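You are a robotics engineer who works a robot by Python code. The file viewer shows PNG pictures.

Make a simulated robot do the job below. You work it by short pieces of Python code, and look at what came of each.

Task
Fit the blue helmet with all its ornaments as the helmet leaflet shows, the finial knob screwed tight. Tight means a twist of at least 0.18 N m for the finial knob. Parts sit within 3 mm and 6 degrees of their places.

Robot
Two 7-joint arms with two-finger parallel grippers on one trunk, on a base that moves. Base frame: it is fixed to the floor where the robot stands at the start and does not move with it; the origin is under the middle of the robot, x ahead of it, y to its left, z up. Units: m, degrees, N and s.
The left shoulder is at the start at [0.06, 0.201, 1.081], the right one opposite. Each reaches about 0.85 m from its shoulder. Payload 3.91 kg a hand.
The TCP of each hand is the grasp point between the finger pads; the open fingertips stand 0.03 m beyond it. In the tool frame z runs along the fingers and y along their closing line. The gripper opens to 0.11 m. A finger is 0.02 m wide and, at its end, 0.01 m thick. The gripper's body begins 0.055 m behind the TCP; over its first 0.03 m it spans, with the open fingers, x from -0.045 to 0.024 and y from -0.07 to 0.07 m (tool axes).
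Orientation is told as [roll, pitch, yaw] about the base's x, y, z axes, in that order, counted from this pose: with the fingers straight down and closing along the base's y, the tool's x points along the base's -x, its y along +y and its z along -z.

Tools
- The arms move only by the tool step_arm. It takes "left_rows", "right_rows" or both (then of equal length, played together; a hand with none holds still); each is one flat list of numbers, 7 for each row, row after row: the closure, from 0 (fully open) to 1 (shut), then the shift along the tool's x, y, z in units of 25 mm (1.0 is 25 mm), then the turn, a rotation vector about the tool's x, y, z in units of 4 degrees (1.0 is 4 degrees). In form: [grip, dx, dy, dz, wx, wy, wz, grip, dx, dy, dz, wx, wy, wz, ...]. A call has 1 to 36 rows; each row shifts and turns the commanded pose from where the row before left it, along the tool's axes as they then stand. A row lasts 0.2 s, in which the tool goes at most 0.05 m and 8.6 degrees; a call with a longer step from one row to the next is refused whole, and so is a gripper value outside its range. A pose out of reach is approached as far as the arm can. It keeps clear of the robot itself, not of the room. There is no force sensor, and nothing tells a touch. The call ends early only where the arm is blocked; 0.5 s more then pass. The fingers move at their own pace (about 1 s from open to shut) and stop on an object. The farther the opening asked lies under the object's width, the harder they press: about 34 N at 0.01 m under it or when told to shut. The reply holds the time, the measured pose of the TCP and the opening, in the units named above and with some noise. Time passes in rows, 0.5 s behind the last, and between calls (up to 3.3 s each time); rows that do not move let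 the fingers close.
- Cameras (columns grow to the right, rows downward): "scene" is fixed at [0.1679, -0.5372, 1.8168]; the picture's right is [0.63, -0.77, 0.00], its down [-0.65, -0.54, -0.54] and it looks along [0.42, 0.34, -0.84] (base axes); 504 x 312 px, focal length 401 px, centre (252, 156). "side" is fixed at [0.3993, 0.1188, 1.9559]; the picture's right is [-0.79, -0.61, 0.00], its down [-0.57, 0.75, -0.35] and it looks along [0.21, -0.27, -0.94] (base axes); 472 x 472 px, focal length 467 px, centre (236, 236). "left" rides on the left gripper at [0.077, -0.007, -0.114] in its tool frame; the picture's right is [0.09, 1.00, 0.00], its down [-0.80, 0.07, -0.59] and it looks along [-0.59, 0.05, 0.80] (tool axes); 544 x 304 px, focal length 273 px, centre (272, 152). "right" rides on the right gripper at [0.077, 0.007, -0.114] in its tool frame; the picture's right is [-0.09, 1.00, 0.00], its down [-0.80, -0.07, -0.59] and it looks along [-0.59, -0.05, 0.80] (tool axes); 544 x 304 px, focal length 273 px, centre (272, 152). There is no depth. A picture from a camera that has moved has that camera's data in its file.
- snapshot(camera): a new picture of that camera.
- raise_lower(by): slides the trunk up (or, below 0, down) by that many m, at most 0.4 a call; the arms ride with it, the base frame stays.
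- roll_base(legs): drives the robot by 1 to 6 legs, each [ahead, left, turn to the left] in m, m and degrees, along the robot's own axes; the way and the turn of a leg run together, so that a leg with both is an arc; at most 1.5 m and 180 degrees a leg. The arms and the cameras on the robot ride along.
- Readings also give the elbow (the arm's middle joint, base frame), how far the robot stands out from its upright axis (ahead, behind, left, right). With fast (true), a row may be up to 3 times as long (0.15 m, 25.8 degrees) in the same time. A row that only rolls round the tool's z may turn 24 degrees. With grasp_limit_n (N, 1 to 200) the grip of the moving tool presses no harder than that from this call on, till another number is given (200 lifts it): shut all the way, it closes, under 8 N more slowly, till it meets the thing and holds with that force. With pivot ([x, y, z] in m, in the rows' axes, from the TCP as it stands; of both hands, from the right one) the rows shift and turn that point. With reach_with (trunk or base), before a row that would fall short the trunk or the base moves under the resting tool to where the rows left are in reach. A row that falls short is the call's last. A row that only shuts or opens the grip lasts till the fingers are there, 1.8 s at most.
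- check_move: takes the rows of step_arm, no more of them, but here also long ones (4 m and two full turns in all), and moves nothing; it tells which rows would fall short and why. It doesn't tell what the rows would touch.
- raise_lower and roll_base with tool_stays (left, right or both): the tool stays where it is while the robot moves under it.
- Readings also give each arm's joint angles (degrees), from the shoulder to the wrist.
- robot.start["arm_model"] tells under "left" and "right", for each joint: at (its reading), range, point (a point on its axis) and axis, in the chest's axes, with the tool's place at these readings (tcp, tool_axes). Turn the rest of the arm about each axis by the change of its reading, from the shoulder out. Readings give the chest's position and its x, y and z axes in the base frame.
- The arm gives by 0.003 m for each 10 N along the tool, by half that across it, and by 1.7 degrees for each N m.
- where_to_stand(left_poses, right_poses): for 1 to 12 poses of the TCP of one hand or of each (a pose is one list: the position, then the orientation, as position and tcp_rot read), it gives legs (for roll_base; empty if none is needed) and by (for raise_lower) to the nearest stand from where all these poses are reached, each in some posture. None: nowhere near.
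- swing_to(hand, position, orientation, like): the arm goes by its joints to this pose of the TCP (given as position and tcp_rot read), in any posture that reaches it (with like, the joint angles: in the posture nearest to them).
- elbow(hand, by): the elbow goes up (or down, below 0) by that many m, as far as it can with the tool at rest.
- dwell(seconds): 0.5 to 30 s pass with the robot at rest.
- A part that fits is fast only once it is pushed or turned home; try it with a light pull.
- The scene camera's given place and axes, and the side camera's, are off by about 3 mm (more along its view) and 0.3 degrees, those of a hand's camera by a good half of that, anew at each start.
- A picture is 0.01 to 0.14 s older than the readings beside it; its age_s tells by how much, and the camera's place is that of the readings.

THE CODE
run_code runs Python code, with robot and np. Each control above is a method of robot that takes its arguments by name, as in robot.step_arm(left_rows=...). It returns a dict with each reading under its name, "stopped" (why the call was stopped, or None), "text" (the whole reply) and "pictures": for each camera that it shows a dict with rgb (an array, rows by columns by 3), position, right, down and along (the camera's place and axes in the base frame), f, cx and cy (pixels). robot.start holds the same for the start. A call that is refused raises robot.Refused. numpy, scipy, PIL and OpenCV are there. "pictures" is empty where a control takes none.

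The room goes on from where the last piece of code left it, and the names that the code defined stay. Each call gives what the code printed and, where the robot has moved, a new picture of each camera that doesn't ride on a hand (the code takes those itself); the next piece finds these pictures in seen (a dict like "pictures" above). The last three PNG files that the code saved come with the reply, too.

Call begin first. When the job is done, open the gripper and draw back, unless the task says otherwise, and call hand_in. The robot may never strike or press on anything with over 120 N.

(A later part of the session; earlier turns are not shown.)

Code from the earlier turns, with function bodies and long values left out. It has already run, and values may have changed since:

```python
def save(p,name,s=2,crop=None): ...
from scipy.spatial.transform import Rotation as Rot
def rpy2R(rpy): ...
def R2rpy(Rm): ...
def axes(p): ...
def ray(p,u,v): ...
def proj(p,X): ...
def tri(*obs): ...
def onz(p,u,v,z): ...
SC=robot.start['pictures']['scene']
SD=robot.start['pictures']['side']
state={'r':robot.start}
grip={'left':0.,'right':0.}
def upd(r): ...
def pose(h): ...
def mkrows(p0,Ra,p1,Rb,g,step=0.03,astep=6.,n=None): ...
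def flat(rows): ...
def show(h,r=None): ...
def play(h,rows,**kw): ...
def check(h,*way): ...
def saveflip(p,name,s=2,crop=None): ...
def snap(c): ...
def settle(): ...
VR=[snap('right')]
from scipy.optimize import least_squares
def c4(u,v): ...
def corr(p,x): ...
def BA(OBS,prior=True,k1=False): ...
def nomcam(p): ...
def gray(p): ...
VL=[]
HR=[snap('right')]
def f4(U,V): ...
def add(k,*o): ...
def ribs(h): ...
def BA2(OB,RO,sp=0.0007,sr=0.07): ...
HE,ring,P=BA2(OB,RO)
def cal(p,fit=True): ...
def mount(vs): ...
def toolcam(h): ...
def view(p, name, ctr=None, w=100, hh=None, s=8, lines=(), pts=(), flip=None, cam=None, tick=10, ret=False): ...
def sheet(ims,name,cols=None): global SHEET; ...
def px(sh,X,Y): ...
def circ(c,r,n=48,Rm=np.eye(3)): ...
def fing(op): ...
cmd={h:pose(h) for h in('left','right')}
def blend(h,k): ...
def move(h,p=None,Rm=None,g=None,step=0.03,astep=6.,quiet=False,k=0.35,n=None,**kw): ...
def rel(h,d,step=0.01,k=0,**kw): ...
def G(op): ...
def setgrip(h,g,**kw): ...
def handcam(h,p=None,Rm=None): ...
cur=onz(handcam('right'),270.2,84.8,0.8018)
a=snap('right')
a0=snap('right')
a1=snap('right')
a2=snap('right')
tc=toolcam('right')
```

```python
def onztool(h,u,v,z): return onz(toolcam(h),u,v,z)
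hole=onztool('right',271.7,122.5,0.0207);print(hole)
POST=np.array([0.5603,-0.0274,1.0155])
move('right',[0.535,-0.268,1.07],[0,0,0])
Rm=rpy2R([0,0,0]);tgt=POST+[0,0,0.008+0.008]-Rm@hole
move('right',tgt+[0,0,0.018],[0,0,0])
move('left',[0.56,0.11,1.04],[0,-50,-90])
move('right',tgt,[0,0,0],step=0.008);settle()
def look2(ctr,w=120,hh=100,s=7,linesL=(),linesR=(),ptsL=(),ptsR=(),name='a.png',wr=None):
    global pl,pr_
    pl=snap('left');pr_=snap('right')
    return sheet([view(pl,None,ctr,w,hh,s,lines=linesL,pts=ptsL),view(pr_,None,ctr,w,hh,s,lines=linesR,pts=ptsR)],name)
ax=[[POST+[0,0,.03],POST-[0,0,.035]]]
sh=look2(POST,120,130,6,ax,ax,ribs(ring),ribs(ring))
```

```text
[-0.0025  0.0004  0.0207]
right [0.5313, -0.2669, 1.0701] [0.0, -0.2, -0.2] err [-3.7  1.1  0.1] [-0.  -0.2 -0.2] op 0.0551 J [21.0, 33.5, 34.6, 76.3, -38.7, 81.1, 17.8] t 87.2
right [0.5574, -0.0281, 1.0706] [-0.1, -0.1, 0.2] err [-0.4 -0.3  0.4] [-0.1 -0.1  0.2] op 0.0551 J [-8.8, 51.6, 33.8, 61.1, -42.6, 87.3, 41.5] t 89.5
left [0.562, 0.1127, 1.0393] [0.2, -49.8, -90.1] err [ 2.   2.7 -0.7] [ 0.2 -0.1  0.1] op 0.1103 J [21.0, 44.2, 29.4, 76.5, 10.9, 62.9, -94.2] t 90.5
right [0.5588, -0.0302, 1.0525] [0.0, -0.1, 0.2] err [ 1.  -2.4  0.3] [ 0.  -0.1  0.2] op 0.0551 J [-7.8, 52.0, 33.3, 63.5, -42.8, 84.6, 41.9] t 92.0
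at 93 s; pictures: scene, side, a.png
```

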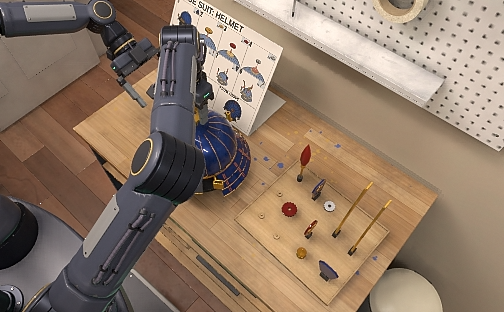

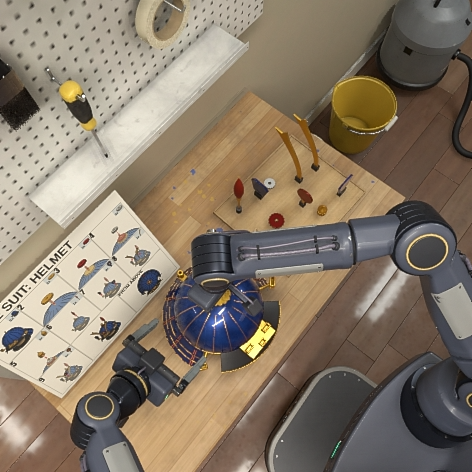

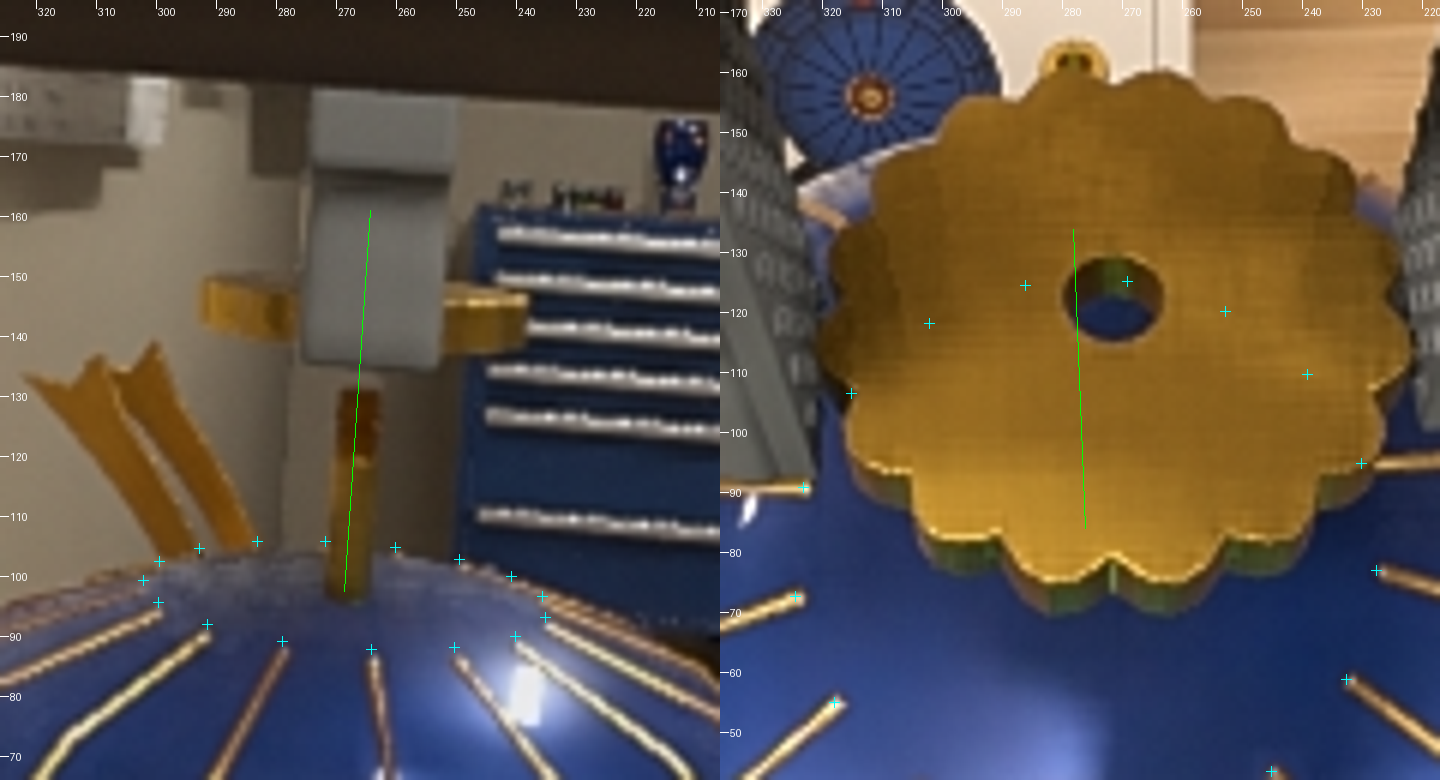

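```python
def onplane(p,u,v,X0,n):
    o,d=ray(p,u,v);return o+d*((np.asarray(X0)-o)@n)/(d@n)
C0=np.array([ring[0],ring[1],0])
for pv,end,ks in[(HR[1],(646,405),[(545,490),(470,597),(437,720)]),(HR[1],(883,395),[(988,466),(1070,570),(1118,690)]),(HR[4],(847,329),[(950,392),(1040,480),(1095,600)]),(VL[0],(733,309),[(627,367),(541,457),(497,560)]),(VL[0],(763,335),[(676,427),(604,545),(567,670)])]:
    c=cal(pv);j=np.argmin(np.linalg.norm(proj(c,ribs(ring))-f4(*end),axis=1));a=ring[4]+j*np.pi/8;n=np.array([-np.sin(a),np.cos(a),0])
    X=np.array([onplane(c,*f4(*k),C0,n) for k in[end]+ks]);print(np.hypot(*(X-C0)[:,:2].T),X[:,2])
```

```text
[0.0342 0.0622 0.0852 0.1017] [0.9811 0.9707 0.9495 0.9137]
[0.0345 0.0627 0.0855 0.1021] [0.9807 0.9716 0.948  0.9109]
[0.0344 0.0612 0.0844 0.1007] [0.9808 0.9706 0.9515 0.9171]
[0.0343 0.0622 0.085  0.0987] [0.9807 0.9712 0.9507 0.9214]
[0.0344 0.063  0.0853 0.0983] [0.9808 0.9699 0.9496 0.9197]
at 93 s; pictures: none, as the robot has not moved
```

```python
from scipy.ndimage import map_coordinates
PROF=np.array([[0.0343,0.9809],[0.0623,0.9708],[0.0851,0.9498],[0.0995,0.918]])
def ribsamples(prof=None,rg=None):
    prof=PROF if prof is None else prof;rg=ring if rg is None else rg
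    S=[];D=[];N=[]
    for j in range(16):
        a=rg[4]+j*np.pi/8;e=np.array([np.cos(a),np.sin(a),0])
        V=[np.array([rg[0],rg[1],z])+e*r for r,z in prof]
        for i in range(len(V)-1):
            d=V[i+1]-V[i];d/=np.linalg.norm(d);n=np.cross(d,np.cross([0,0,1],e));n*=np.sign(n[2])
            for t in np.linspace(.12,.88,7): S.append(V[i]+t*(V[i+1]-V[i]));D.append(d);N.append(n)
    return np.array(S),np.array(D),np.array(N)
def ribmeas(p,c,half=4.):
    im=np.asarray(p['rgb']).astype(float);Y=im[...,0]-0.6*im[...,2];B=im[...,2]-im[...,0]
    S,D,N=ribsamples();out=[]
    v=c['position']-S;v/=np.linalg.norm(v,axis=1)[:,None]
    uv=proj(c,S);t=proj(c,S+D*1e-3)-uv;t/=np.linalg.norm(t,axis=1)[:,None];nn=np.c_[-t[:,1],t[:,0]]
    ss=np.arange(-half-3,half+3.01,.25)
    for i in np.where((np.sum(v*N,1)>0.3)&(uv[:,0]>9)&(uv[:,0]<p['cx']*2-9)&(uv[:,1]>9)&(uv[:,1]<p['cy']*2-9))[0]:
        q=uv[i]+ss[None,:,None]*nn[i]+np.array([-1,0,1.])[:,None,None]*t[i]-.5
        y=map_coordinates(Y,[q[...,1],q[...,0]],order=1).mean(0);b=map_coordinates(B,[q[...,1],q[...,0]],order=1).mean(0)
        m=np.argmax(y[12:-12])+12
        if b[m-12]<12 or b[m+12]<12 or y[m]-max(y[m-12],y[m+12])<30 or b[m]>0 or abs(y[m-12]-y[m+12])>25: continue
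        w=np.clip(y[m-10:m+11]-(y[m]*.3+.7*max(y[m-12],y[m+12])),0,None);o=(w@ss[m-10:m+11])/w.sum()
        out.append((S[i],nn[i],uv[i]+o*nn[i]))
    return out
def ribfit(p,c0=None,sp=0.0012,sr=0.08,verbose=True):
    c0=c0 or cal(p,False);x=np.zeros(6)
    for half in(4.,2.):
        M=ribmeas(p,corr(c0,x),half)
        if len(M)<8: print('few ribs',len(M));return c0
        S=np.array([m[0] for m in M]);n=np.array([m[1] for m in M]);q=np.array([m[2] for m in M])
        f=lambda x:np.r_[np.sum((proj(corr(c0,x),S)-q)*n,1)/0.4,x[:3]/sp,x[3:]/np.radians(sr)]
        s=least_squares(f,x,x_scale=1e-3,loss='soft_l1');x=s.x
    c=corr(c0,x)
    if verbose: print(p['cam'],'ribs',len(M),'rms',round(np.sqrt(np.mean(s.fun[:-6]**2))*.4,2),'shift mm',((c['position']-c0['position'])*1e3).round(1),'rot',np.degrees(x[3:]).round(2))
    return c
def cam2tcp(c,h):
    t=toolcam(h);Rm=axes(c)@axes(t).T;return c['position']-Rm@t['position'],Rm
for p in VL+HR:
    ribfit(p,cal(p))
cl=ribfit(pl);cr=ribfit(pr_);tp,tR=cam2tcp(cr,'right');print(tp,R2rpy(tR),'hole at',tp+tR@hole)
```

```text
left ribs 130 rms 0.17 shift mm [-0.2 -1.1 -0.4] rot [ 0.02  0.04 -0.04]
left ribs 86 rms 0.13 shift mm [-0.2 -0.6  0.1] rot [ 0.07  0.01 -0.04]
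right ribs 115 rms 0.13 shift mm [ 1.1  0.  -0.5] rot [ 0.   -0.   -0.04]
right ribs 140 rms 0.16 shift mm [ 1.  -0.4 -0.6] rot [ 0.04  0.03 -0.05]
right ribs 95 rms 0.14 shift mm [ 0.6  0.6 -1.2] rot [ 0.06  0.01 -0.06]
right ribs 152 rms 0.14 shift mm [ 0.6  0.7 -0.3] rot [ 0.07  0.01 -0.15]
right ribs 128 rms 0.14 shift mm [ 0.3  0.4 -0.1] rot [ 0.04  0.03 -0.03]
left ribs 85 rms 0.19 shift mm [ 0.3 -1.9  1.1] rot [-0.01  0.02 -0.03]
right ribs 80 rms 0.1 shift mm [ 0.4  0.5 -0.4] rot [ 0.03  0.02 -0.2 ]
[ 0.559  -0.0306  1.0525] [-0.0009 -0.0145  0.3182] hole at [ 0.5615 -0.0302  1.0318]
at 93 s; pictures: none, as the robot has not moved
```

```python
def refine_prof(views):
    global PROF,ring
    S0=ribsamples()[0];data=[]
    for p in views:
        c=ribfit(p,cal(p),verbose=False);M=ribmeas(p,c,2.)
        idx=[int(np.argmin(np.linalg.norm(S0-m[0],axis=1))) for m in M]
        data.append((cal(p),idx,np.array([m[1] for m in M]),np.array([m[2] for m in M]),0.0004 if 'fit' in p else 0.0008))
    def f(x):
        pf=PROF+x[:8].reshape(4,2);rg=ring.copy();rg[[0,1,4]]+=x[8:11];S=ribsamples(pf,rg)[0];o=[x[:8]/np.array([3e-4,3e-4]+[2e-3]*6)]
        for i,(c,idx,n,q,sp) in enumerate(data):
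            d=x[11+6*i:17+6*i];o+=[np.sum((proj(corr(c,d),S[idx])-q)*n,1)/0.3,d[:3]/sp,d[3:]/np.radians(.05)]
        return np.concatenate(o)
    s=least_squares(f,np.zeros(11+6*len(data)),x_scale=1e-3,loss='soft_l1')
    PROF=PROF+s.x[:8].reshape(4,2);ring=ring.copy();ring[[0,1,4]]+=s.x[8:11];print(PROF,ring,np.degrees(ring[4])-11.25)
refine_prof(VL+HR+[pl,pr_])
for p in VL+HR: ribfit(p,cal(p))
def where(h,off=np.zeros(3),verbose=False,p=None):
    p=p or snap(h);c=ribfit(p,verbose=verbose);tp,tR=cam2tcp(c,h);return tp+tR@off,tR,c,p
def servo(h,off,target,tol=0.35,it=5,mask=(1,1,1)):
    for i in range(it):
        settle();X,tR,c,p=where(h,off);e=(np.asarray(target)-X)*1e3*mask
        print('  at',X,'need',e.round(2),'rpy',R2rpy(tR).round(2),'read',state['r'][h+'_position'])
        if np.abs(e[:2]).max()<tol and abs(e[2])<2*tol or i==it-1: break
        rel(h,e*0.9,quiet=True)
    return X,tR,c,p
POST[:2]=ring[:2]
X,tR,cr,pr_=servo('right',hole,POST+[0,0,0.008+0.004])
```

```text
[[0.0343 0.9808]
 [0.0622 0.9707]
 [0.0846 0.9503]
 [0.1006 0.9184]] [ 0.5601 -0.0274  0.9809  0.0343  0.1522] -2.527506124436986
left ribs 133 rms 0.14 shift mm [-0.   0.3  0.4] rot [ 0.05  0.   -0.  ]
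left ribs 86 rms 0.12 shift mm [-0.1 -0.2  0.1] rot [ 0.08 -0.   -0.03]
right ribs 116 rms 0.12 shift mm [-0.2  0.1  0.1] rot [ 0.03 -0.02  0.  ]
right ribs 140 rms 0.12 shift mm [ 0.2 -0.1 -0.2] rot [0.05 0.   0.01]
right ribs 95 rms 0.12 shift mm [ 0.2  0.9 -1.3] rot [ 0.06 -0.01 -0.05]
right ribs 154 rms 0.1 shift mm [-0.2 -0.   0.4] rot [ 0.08 -0.02 -0.04]
right ribs 129 rms 0.09 shift mm [-0.1 -0.4  0.4] rot [0.07 0.01 0.01]
  at [ 0.5613 -0.0302  1.0318] need [-1.22  2.77 -4.27] rpy [ 0.09 -0.02  0.18] read [0.5588, -0.0302, 1.0525]
  at [ 0.5599 -0.0278  1.0279] need [ 0.16  0.37 -0.41] rpy [0.04 0.03 0.19] read [0.5573, -0.0277, 1.0484]
  at [ 0.56   -0.027   1.0272] need [ 0.03 -0.36  0.27] rpy [ 0.02 -0.05  0.2 ] read [0.5566, -0.0274, 1.0482]
  at [ 0.56   -0.0271  1.0272] need [ 0.02 -0.32  0.33] rpy [ 0.03 -0.04  0.2 ] read [0.5566, -0.0274, 1.0481]
at 96 s; pictures: scene, side
```

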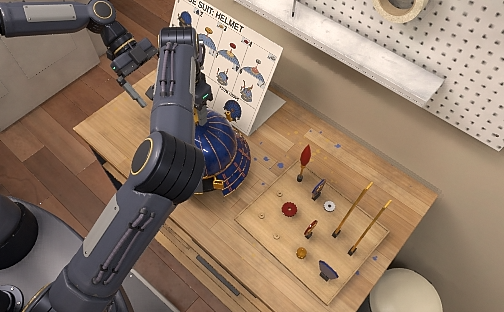

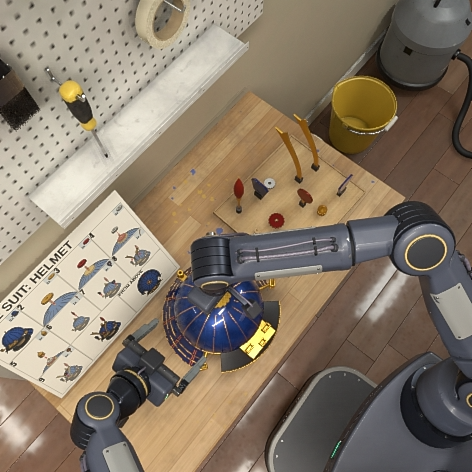

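```python
def look2(ctr,w=120,hh=100,s=7,lines=(),pts=(),name='a.png',cams=('left','right'),verbose=True):
    global PIC,CAM
    PIC={h:snap(h) for h in cams};CAM={h:ribfit(PIC[h],verbose=verbose) for h in cams}
    return sheet([view(PIC[h],None,ctr,w,hh,s,lines=lines,pts=pts,cam=CAM[h]) for h in cams],name)
ax=[[POST+[0,0,.03],POST-[0,0,.035]],circ(X,.0275),circ(X,.0045),(circ(POST,.0035),(255,0,255))]
sh=look2(POST+[0,0,.005],100,90,8,ax)
```

```text
left ribs 86 rms 0.12 shift mm [ 0.5 -0.5  1.2] rot [ 0.   -0.01 -0.03]
right ribs 78 rms 0.08 shift mm [ 1.7  0.2 -0.4] rot [0.02 0.   0.02]
at 96 s; pictures: a.png
```

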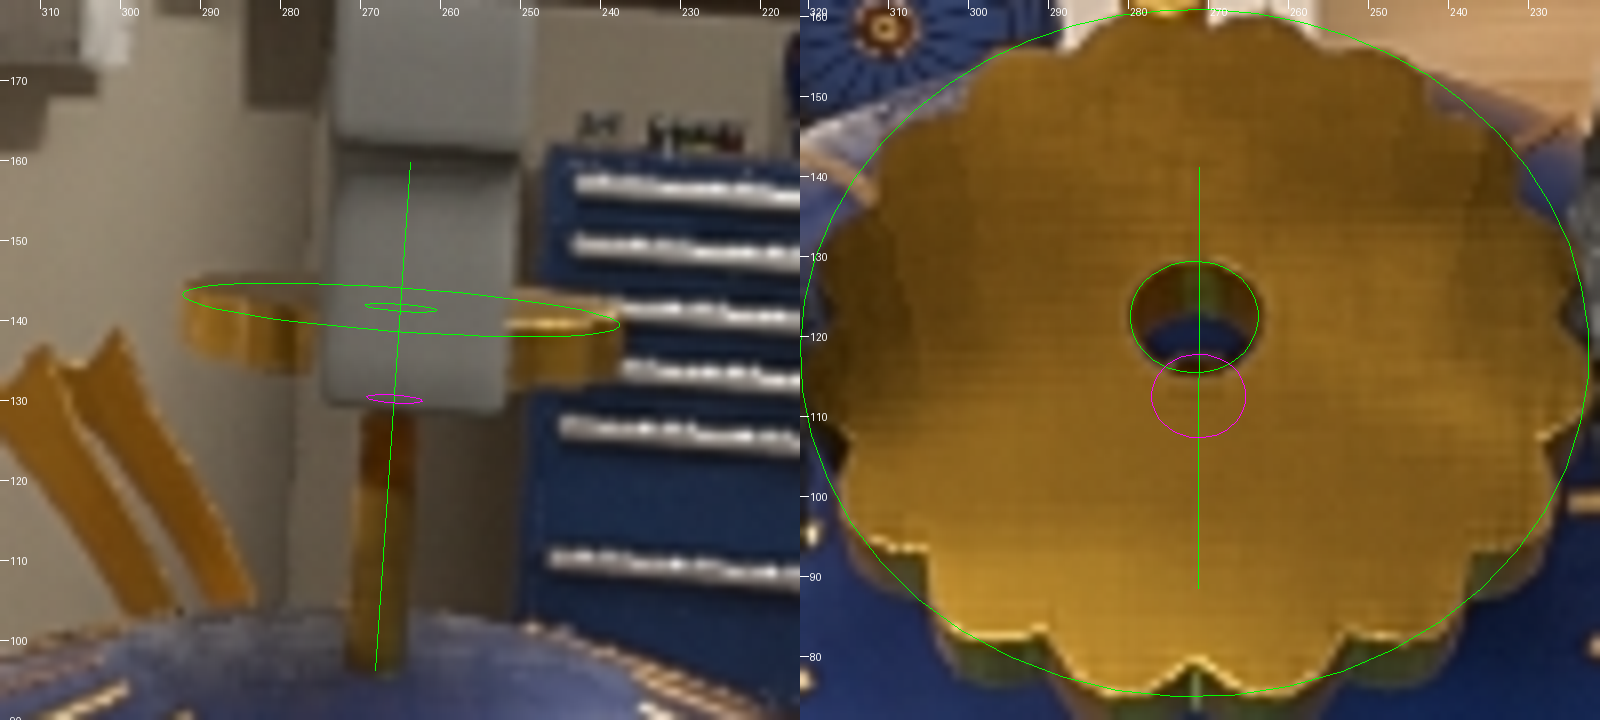

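```python
def descend(h,off,xy,zs,gain=0.7,dead=0.25):
    X,tR,c,p=where(h,off)
    for z in zs:
        e=(np.r_[xy[:2],z]-X)*1e3;e[:2]=np.where(np.abs(e[:2])>dead,e[:2]*gain,0)
        rel(h,e,step=0.004,quiet=True);X,tR,c,p=where(h,off)
        print('  z',round(z,4),'got',X,'need',((np.r_[xy[:2],z]-X)*1e3).round(2),'rpy',R2rpy(tR).round(2),'op',state['r'][h+'_opening'])
        if abs(X[2]-z)>0.002: print('held up?');break
    return X
X=descend('right',hole,POST,[1.0250,1.0215,1.0170])
ax=[circ(X,.0275),circ(X,.0045),(circ(POST,.0035),(255,0,255))]
sh=look2(POST,100,90,8,ax)
```

```text
z 1.025 got [ 0.5595 -0.0277  1.0257] need [ 0.52  0.31 -0.73] rpy [ 0.07 -0.05  0.24] op 0.0551
  z 1.0215 got [ 0.5603 -0.0279  1.0212] need [-0.27  0.45  0.26] rpy [ 0.06 -0.05  0.19] op 0.0551
  z 1.017 got [ 0.5612 -0.0268  1.0163] need [-1.15 -0.58  0.67] rpy [ 0.01 -0.08  0.18] op 0.0551
left ribs 85 rms 0.12 shift mm [ 0.5 -0.6  1.2] rot [ 0.01 -0.01 -0.01]
right ribs 78 rms 0.09 shift mm [ 1.4  1.2 -0.4] rot [ 0.02  0.02 -0.02]
at 98 s; pictures: scene, side, a.png
```

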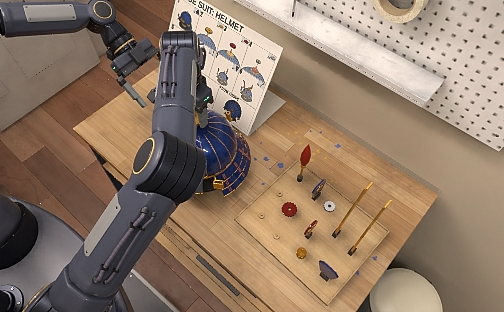

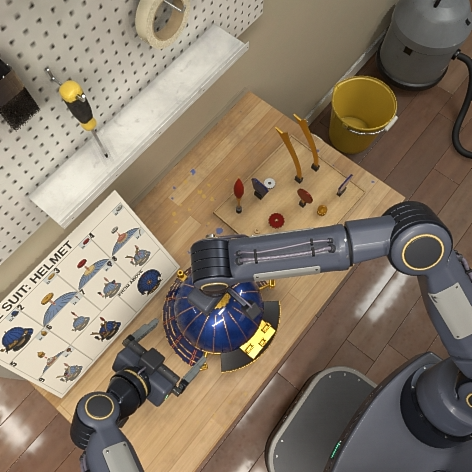

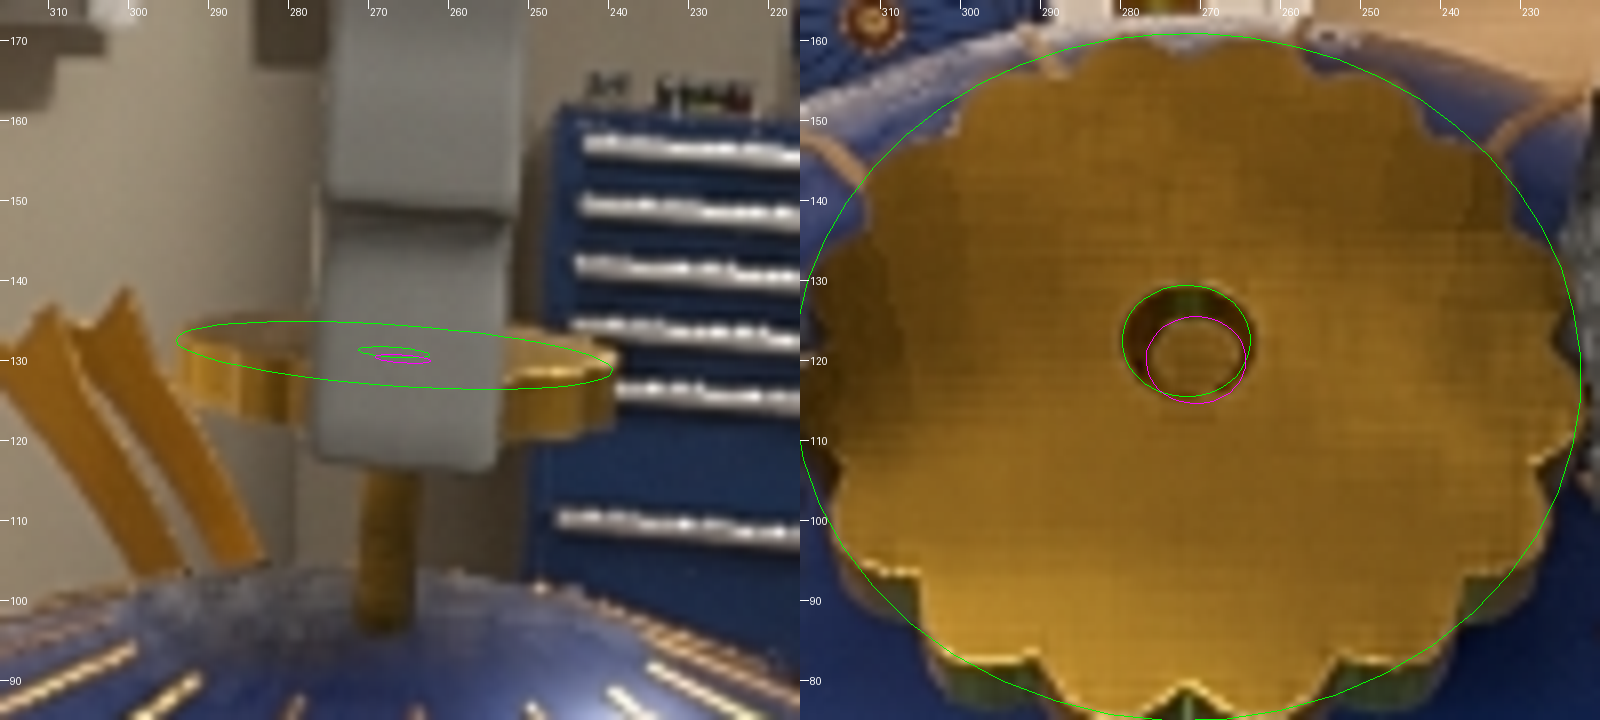

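```python
X=descend('right',hole,POST,[1.010,1.002,0.996,0.993],gain=0.6)
ax=[circ(X,.0275),circ(X,.0045),(circ(POST,.0035),(255,0,255))]
sh=look2(POST-[0,0,.02],100,90,8,ax)
```

```text
z 1.01 got [ 0.5602 -0.0271  1.0108] need [-0.16 -0.33 -0.77] rpy [-0.   -0.1   0.19] op 0.0551
  z 1.002 got [ 0.5602 -0.0273  1.0005] need [-0.13 -0.1   1.51] rpy [ 0.01 -0.12  0.11] op 0.0551
  z 0.996 got [ 0.5602 -0.0275  0.9975] need [-0.17  0.06 -1.54] rpy [ 0.12 -0.16  0.19] op 0.0551
  z 0.993 got [ 0.5601 -0.0273  0.9928] need [-0.04 -0.09  0.17] rpy [ 0.07 -0.25  0.17] op 0.0551
left ribs 84 rms 0.12 shift mm [ 0.5 -0.6  1.2] rot [ 0.   -0.01 -0.02]
right ribs 97 rms 0.1 shift mm [ 1.  -0.5 -0.9] rot [ 0.08 -0.01  0.02]
at 101 s; pictures: scene, side, a.png
```

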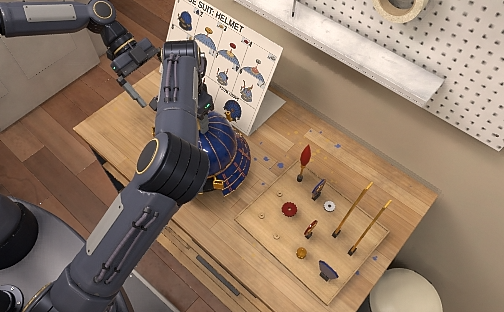

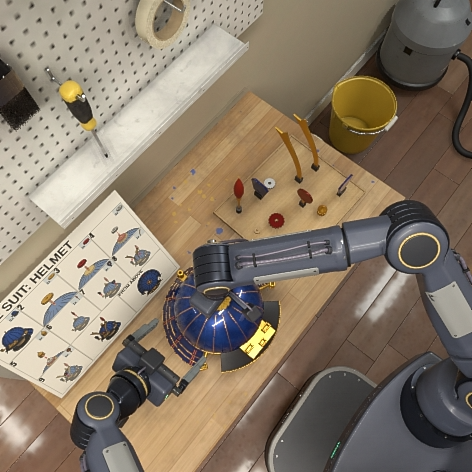

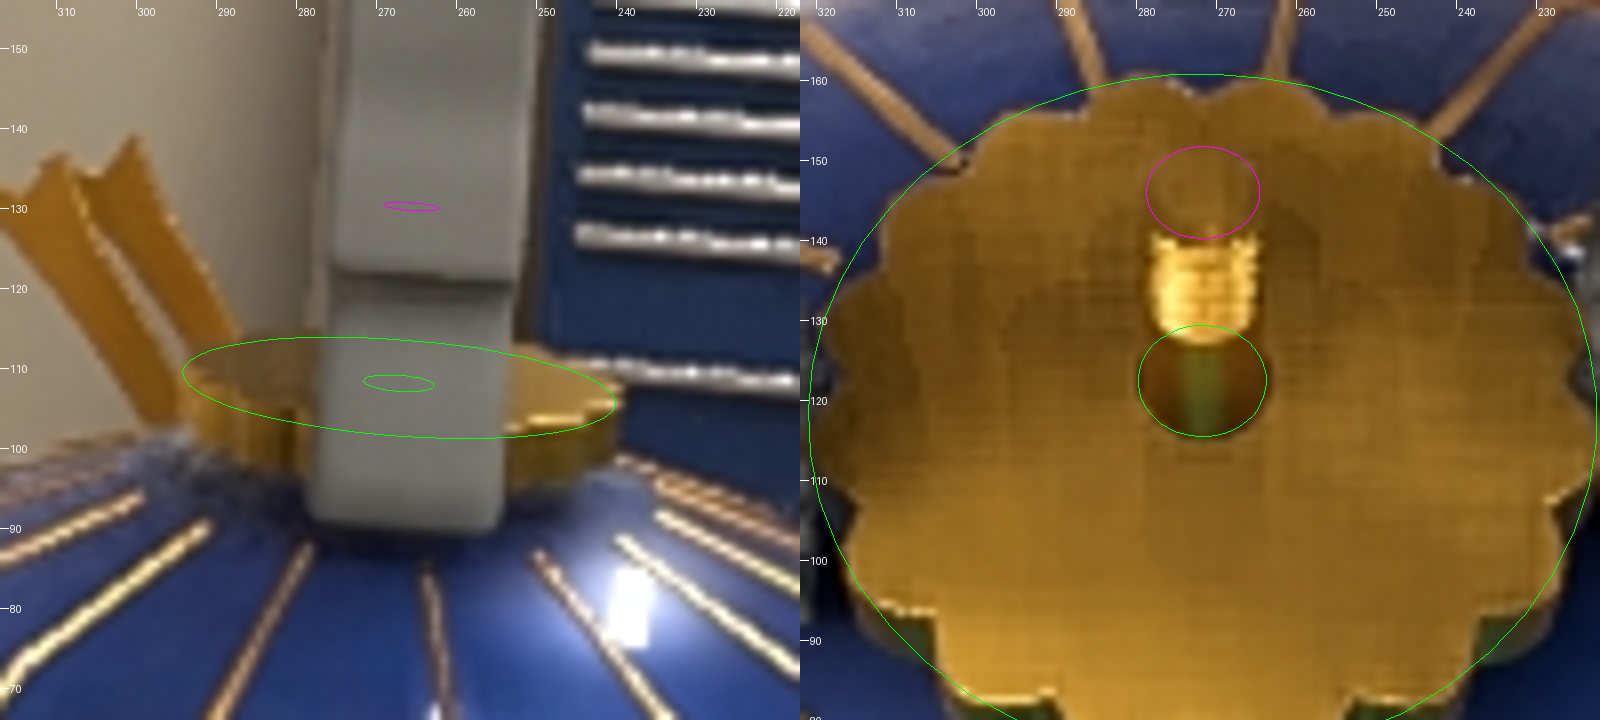

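```python
X=descend('right',hole,POST,[0.9912],gain=0.6)
setgrip('right',G(0.068));settle()
rel('right',[0,0,50],step=0.012);settle()
c=np.r_[POST[:2],0.9892]
sh=look2(POST-[0,0,.02],100,90,8,[circ(c,.0275),circ(c,.0045),(circ(POST,.0035),(255,0,255))])
```

```text
z 0.9912 got [ 0.5603 -0.0273  0.9908] need [-0.2  -0.07  0.35] rpy [ 0.08 -0.18  0.17] op 0.0551
right opening 0.068 [0.5558, -0.0283, 1.0115] [-0.1, 0.4, 0.1] None
right [0.5554, -0.0281, 1.064] [0.0, 0.4, 0.1] err [-1.3 -1.7  2. ] [-0.   0.4  0. ] op 0.068 J [-8.2, 51.8, 34.1, 62.5, -42.6, 86.3, 42.1] t 104.3
left ribs 87 rms 0.12 shift mm [ 0.5 -0.5  1.2] rot [ 0.   -0.   -0.04]
right ribs 125 rms 0.09 shift mm [ 0.1 -0.  -0.6] rot [ 0.07 -0.02  0.07]
at 105 s; pictures: scene, side, a.png
```

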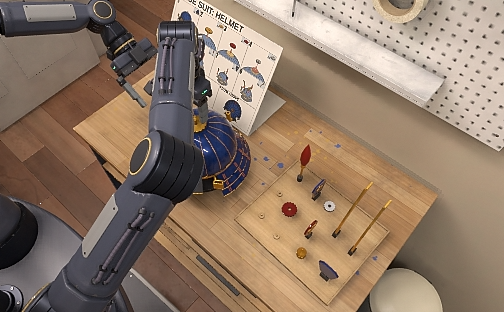

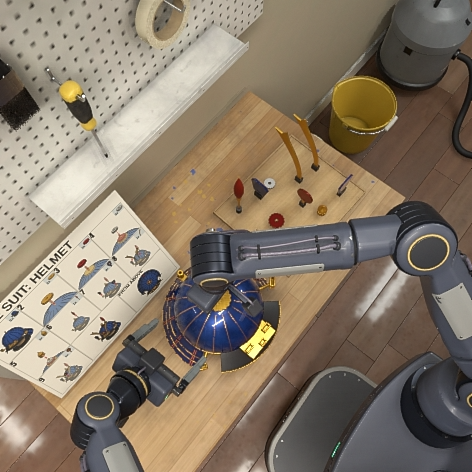

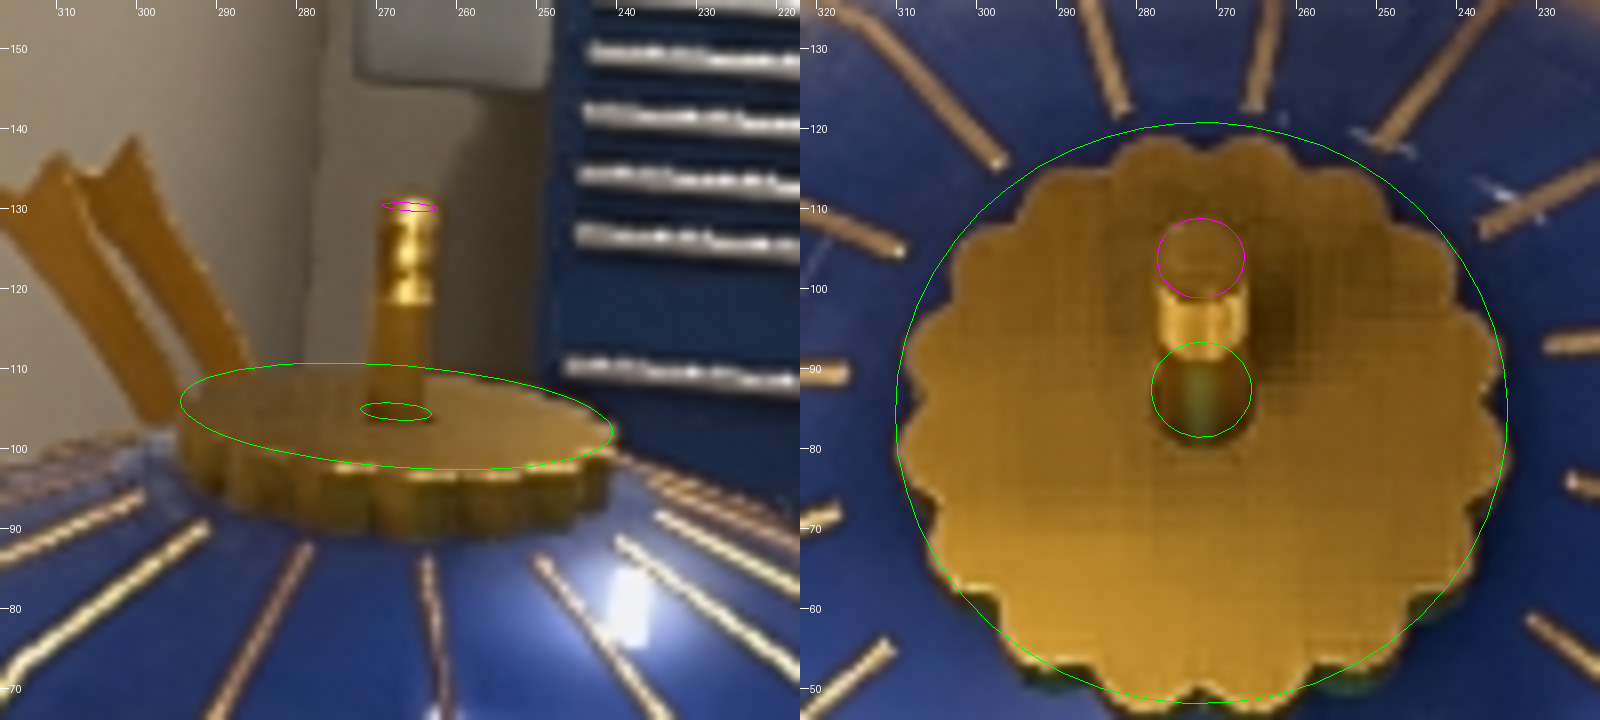

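```python
def T(*o): 
    X,e=tri(*[(cal(p),u,v) for p,u,v in o]);return X,float(np.abs(e).max())
def TR(d): return T(*[(VR[i],*c4(*uv)) for i,uv in d.items()])
print('crest top',TR({2:(865,433),6:(518,665),5:(573,498)}))
print('crest holder top',TR({2:(857,340),6:(530,427),5:(586,325),4:(731,535)}))
print('plume holder top',TR({0:(1126,594),1:(854,682),2:(556,651),5:(970,540),6:(977,567)}))
print('horn1 holder top',TR({0:(655,469),1:(604,295),2:(675,187),5:(462,451)}))
print('horn2 holder top',TR({0:(480,445),1:(458,140),5:(268,433),6:(170,520)}))
print('plateA holder top',TR({2:(560,492),5:(791,530),6:(778,570)}))
print('plume tip',T((SD,715/3,534/3),(SC,925/3,433/3),(VL[1],*f4(553,191))))
print('horn tips',T((SD,884/3,344/3),(SC,1173/3,601/3)),T((SD,828/3,383/3),(SC,1117/3,547/3),(VL[1],*f4(613,157))))
print('plateA top corners',TR({2:(470,604),4:(1152,665)}),TR({2:(577,604),4:(1062,620)}))
```

```text
crest top (array([ 0.5708, -0.4015,  0.8713]), 1.9)
crest holder top (array([ 0.5701, -0.4016,  0.8086]), 0.5)
plume holder top (array([ 0.6964, -0.2826,  0.8068]), 0.4)
horn1 holder top (array([ 0.6199, -0.4562,  0.8094]), 0.9)
horn2 holder top (array([ 0.6051, -0.5156,  0.8092]), 1.4)
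plateA holder top (array([ 0.6796, -0.3519,  0.8079]), 1.6)
plume tip (array([ 0.7013, -0.2863,  0.9717]), 0.3)
horn tips (array([ 0.7026, -0.5245,  0.9534]), 0.5) (array([ 0.7191, -0.4655,  0.9512]), 0.4)
plateA top corners (array([ 0.6953, -0.3529,  0.87  ]), 0.5) (array([ 0.6615, -0.35  ,  0.8696]), 1.1)
at 105 s; pictures: none, as the robot has not moved
```

```python
def goto(h,p,Rm=None,it=2,tol=0.9,**kw):
    # move, then trim by the readings
    move(h,p,Rm,**kw);Rt=cmd[h][1] if Rm is None else (rpy2R(Rm) if np.shape(Rm)==(3,) else Rm)
    for i in range(it):
        e=(np.array(p)-pose(h)[0])*1e3
        if np.abs(e).max()<tol: break
        rel(h,e*0.7,quiet=True)
    print('   ->',state['r'][h+'_position'],state['r'][h+'_tcp_rot'])
def blobcentre(p,c,X,r0,r1):
    pass
move('right',[0.56,-0.28,1.07],[0,0,0],g=G(0.056))
move('right',[0.59,-0.315,0.95],[0,0,0])
goto('right',[*P['red'][:2],0.84],[0,0,0],step=0.015);settle()
a=snap('right');sh=sheet([view(a,None,(272,110),200,140,6,lines=[circ(P['red'],.0215),circ(P['red'],.0045),(circ([*P['red'][:2],0.8017],.001),(255,0,0))],cam=handcam('right',np.r_[P['red'][:2],0.84],rpy2R([0,0,0])))],'a.png')
```

```text
right [0.557, -0.2796, 1.0692] [0.0, 0.4, 0.0] err [-3.   0.4 -0.8] [0.  0.4 0. ] op 0.0556 J [19.8, 38.0, 34.1, 68.0, -40.1, 84.6, 14.6] t 107.7
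right [0.5897, -0.3147, 0.9502] [0.1, 0.0, 0.2] err [-0.3  0.3  0.2] [0.1 0.  0.2] op 0.0556 J [24.6, 50.1, 30.7, 66.2, -45.6, 72.7, 11.8] t 109.1
right [0.5965, -0.3193, 0.84] [0.1, -0.1, 0.1] err [-0.7 -1.5  0. ] [ 0.1 -0.1  0.1] op 0.0556 J [26.4, 60.8, 26.9, 65.2, -49.9, 62.3, 12.9] t 111.2
   -> [0.5985, -0.3177, 0.8398] [0.1, -0.2, 0.2]
at 113 s; pictures: scene, side, a.png
```

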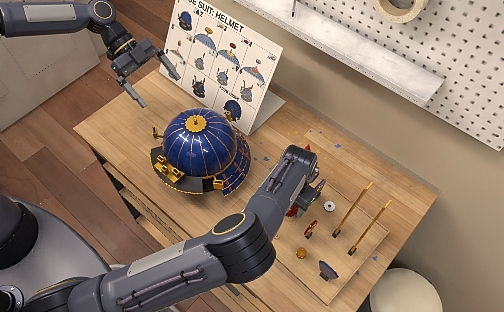

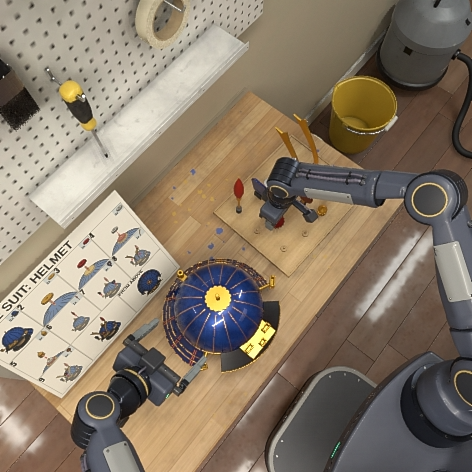

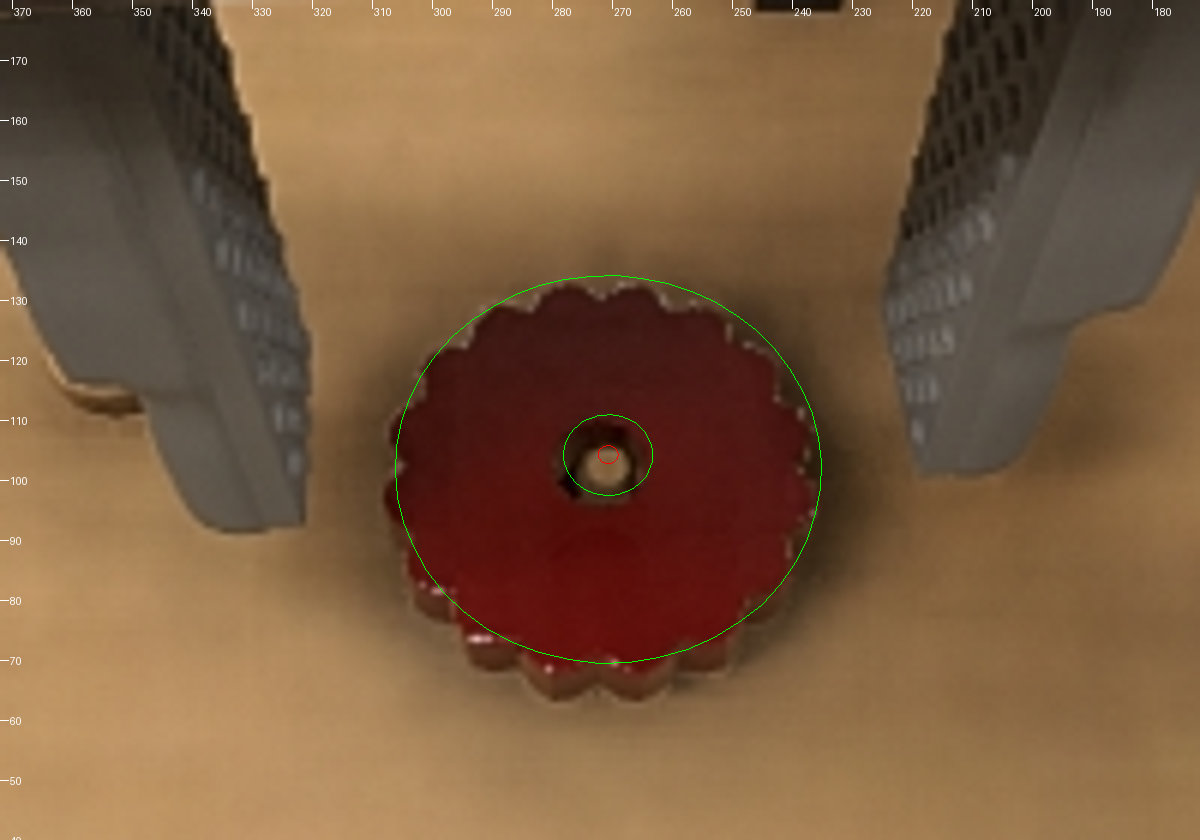

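```python
rel('right',[-0.5,0.7,-15.3],step=0.006)
a0=snap('right')
setgrip('right',1,grasp_limit_n=20);settle()
rel('right',[0,0,30],step=0.006);settle()
a2=snap('right')
sh=sheet([view(a,None,(272,115),100,90,8,lines=[circ([0,0,0.0225],.0215),circ([0,0,0.0225],.0045)],cam=tc) for a in(a0,a2)],'a.png',2)
```

```text
right [0.5982, -0.318, 0.825] [0.1, -0.1, 0.2] err [ 1.7 -0.8 -0.3] [ 0.1 -0.1  0.2] op 0.0556 J [26.3, 62.5, 26.1, 64.5, -50.3, 61.0, 13.0] t 113.7
right opening 0.0431 [0.5981, -0.3183, 0.8252] [0.1, 0.1, 0.2] None
right [0.5976, -0.316, 0.8535] [0.1, 0.1, 0.2] err [ 1.1  1.2 -1.8] [0.1 0.1 0.2] op 0.0429 J [25.5, 59.4, 26.7, 65.1, -48.6, 63.7, 12.5] t 117.1
at 118 s; pictures: scene, side, a.png
```

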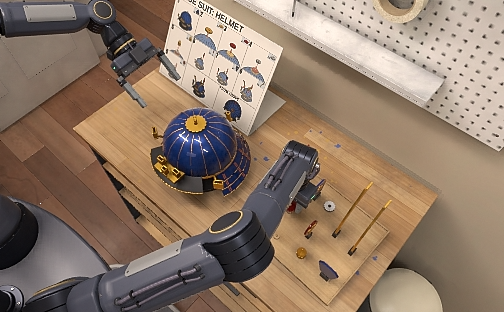

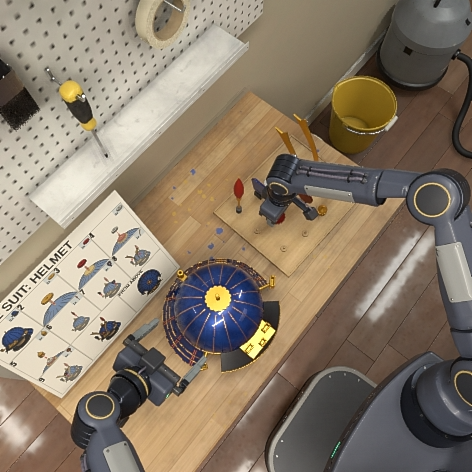

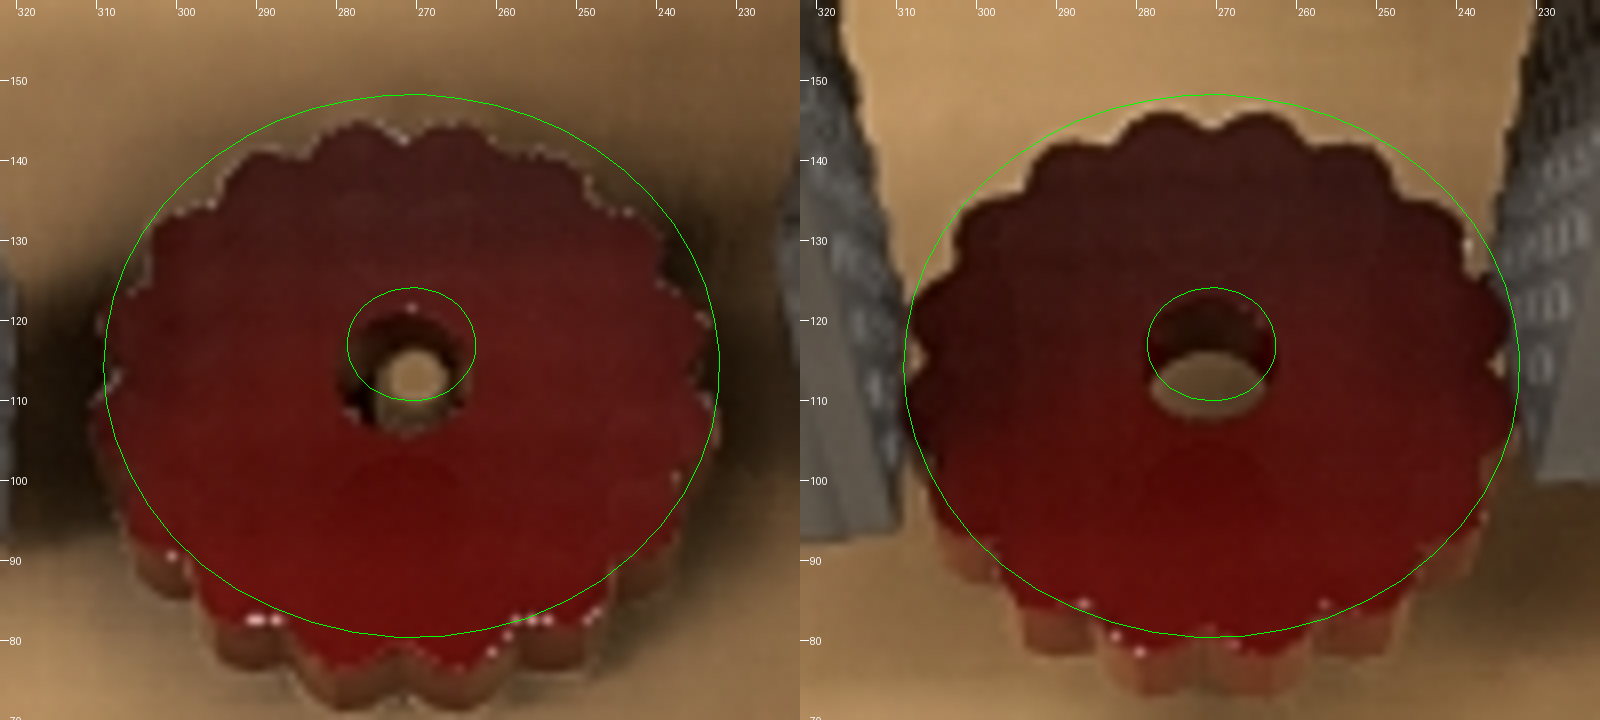

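```python
hole=onztool('right',270.9,114.8,0.0232);print(hole)
move('right',[0.585,-0.31,1.07],[0,0,0])
Rm=rpy2R([0,0,0]);tgt=POST+[0,0,0.008+0.006]-Rm@hole
move('right',tgt+[0,0,0.018],[0,0,0]);move('right',tgt,[0,0,0],step=0.008)
X,tR,cr,pr_=servo('right',hole,POST+[0,0,0.008+0.004])
ax=[[POST+[0,0,.03],POST-[0,0,.035]],circ(X,.0215),circ(X,.0045),(circ(POST,.0035),(255,0,255))]
sh=look2(POST+[0,0,.005],100,90,8,ax)
```

```text
[0.001  0.0003 0.0232]
right [0.5869, -0.31, 1.0681] [0.1, 0.1, 0.2] err [ 1.9  0.  -1.9] [0.1 0.1 0.2] op 0.0429 J [19.8, 42.9, 32.9, 57.6, -41.6, 87.7, 8.7] t 119.6
right [0.5635, -0.0288, 1.0723] [0.0, 0.1, 0.1] err [ 2.4 -1.1  1.6] [-0.   0.1  0.1] op 0.0429 J [-9.0, 52.1, 32.9, 59.6, -42.0, 87.5, 40.4] t 122.7
right [0.5615, -0.0297, 1.0533] [0.0, 0.1, 0.2] err [ 0.4 -2.   0.6] [-0.   0.1  0.2] op 0.0429 J [-8.3, 52.7, 32.3, 62.1, -42.3, 84.7, 41.1] t 123.7
  at [ 0.5624 -0.0302  1.0282] need [-2.34  2.77 -0.68] rpy [0.11 0.14 0.14] read [0.5616, -0.0299, 1.0536]
  at [ 0.5606 -0.0274  1.0278] need [-0.5   0.02 -0.29] rpy [0.14 0.19 0.14] read [0.5614, -0.0254, 1.0519]
  at [ 0.5606 -0.0275  1.0278] need [-0.53  0.04 -0.28] rpy [0.14 0.19 0.14] read [0.5614, -0.0255, 1.0519]
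  at [ 0.5591 -0.0272  1.0274] need [ 0.91 -0.25  0.09] rpy [0.14 0.14 0.12] read [0.5591, -0.0265, 1.052]
  at [ 0.5599 -0.0271  1.0268] need [ 0.15 -0.31  0.73] rpy [0.15 0.15 0.15] read [0.5607, -0.0267, 1.0522]
left ribs 86 rms 0.12 shift mm [ 0.5 -0.5  1.2] rot [ 0.   -0.01 -0.03]
right ribs 84 rms 0.09 shift mm [ 1.5 -0.3 -0.1] rot [ 0.01 -0.01 -0.  ]
at 128 s; pictures: scene, side, a.png
```

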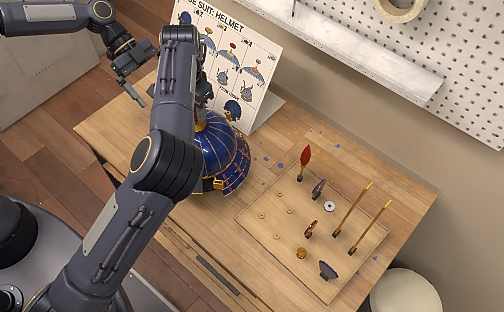

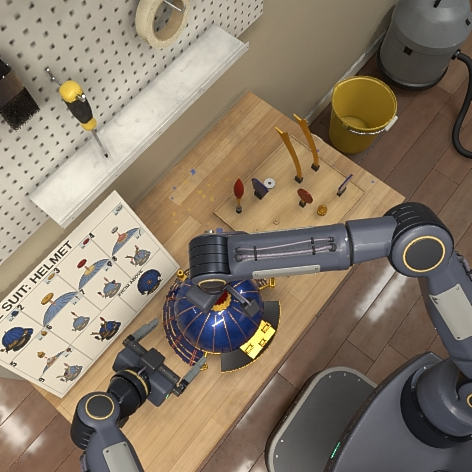

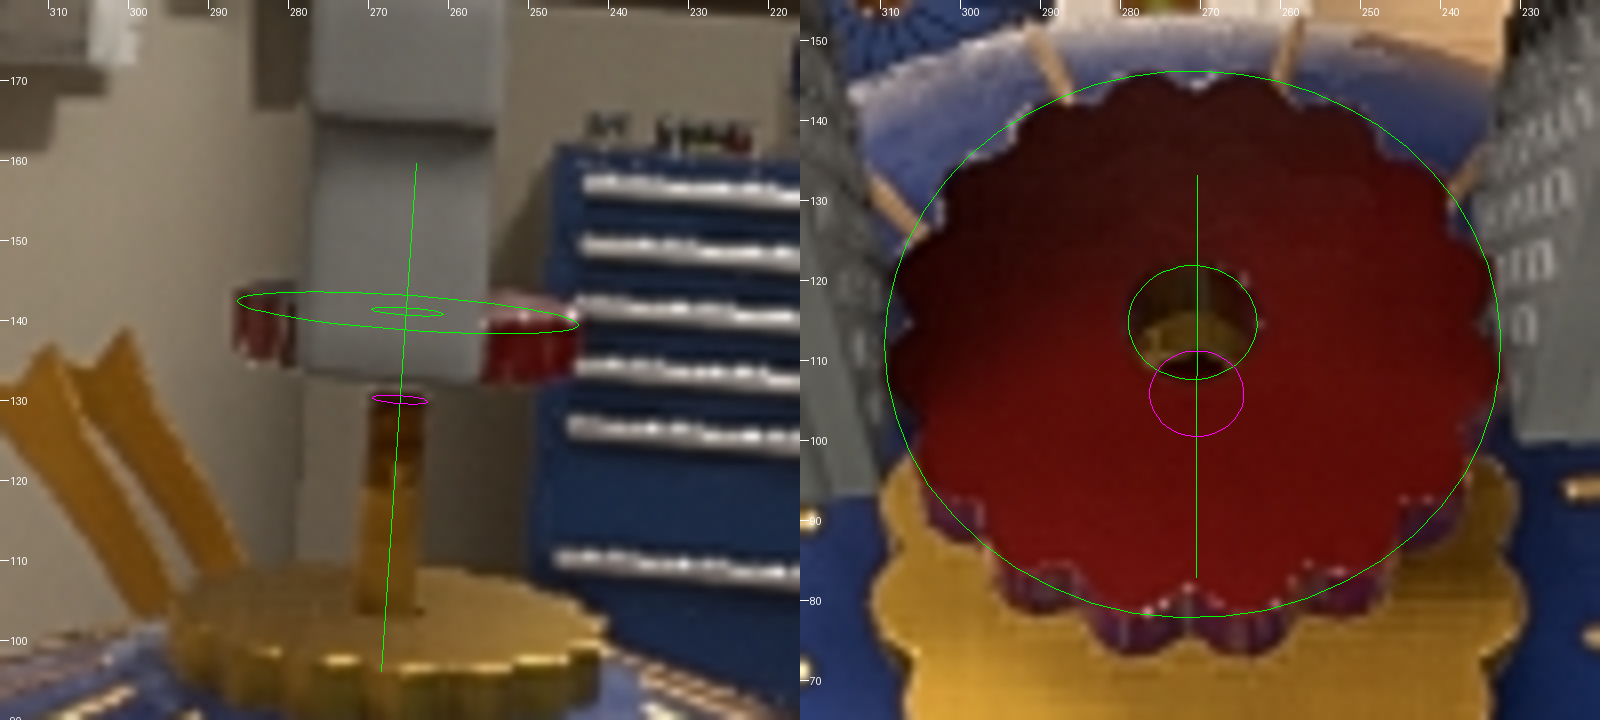

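```python
X=descend('right',hole,POST,[1.0245,1.0215,1.0170,1.010,1.003,0.9995],gain=0.5)
ax=[circ(X,.0215),circ(X,.0045),(circ(POST,.0035),(255,0,255))]
sh=look2(POST-[0,0,.015],100,90,8,ax)
```

```text
z 1.0245 got [ 0.5599 -0.0266  1.0253] need [ 0.16 -0.77 -0.79] rpy [0.17 0.02 0.14] op 0.0429
  z 1.0215 got [ 0.5593 -0.0271  1.0227] need [ 0.8  -0.34 -1.15] rpy [0.14 0.13 0.11] op 0.0429
  z 1.017 got [ 0.5604 -0.0281  1.016 ] need [-0.39  0.72  1.  ] rpy [0.16 0.11 0.15] op 0.0429
  z 1.01 got [ 0.5605 -0.0275  1.011 ] need [-0.47  0.13 -1.04] rpy [0.11 0.22 0.12] op 0.0429
  z 1.003 got [ 0.56   -0.027   1.0026] need [ 0.07 -0.37  0.42] rpy [0.08 0.04 0.1 ] op 0.0429
  z 0.9995 got [ 0.5599 -0.0272  0.9998] need [ 0.12 -0.2  -0.32] rpy [0.02 0.07 0.06] op 0.0429
left ribs 84 rms 0.12 shift mm [ 0.5 -0.5  1.2] rot [ 0.   -0.01 -0.04]
right ribs 104 rms 0.09 shift mm [ 0.9 -0.  -0.9] rot [ 0.05 -0.    0.11]
at 132 s; pictures: scene, side, a.png
```

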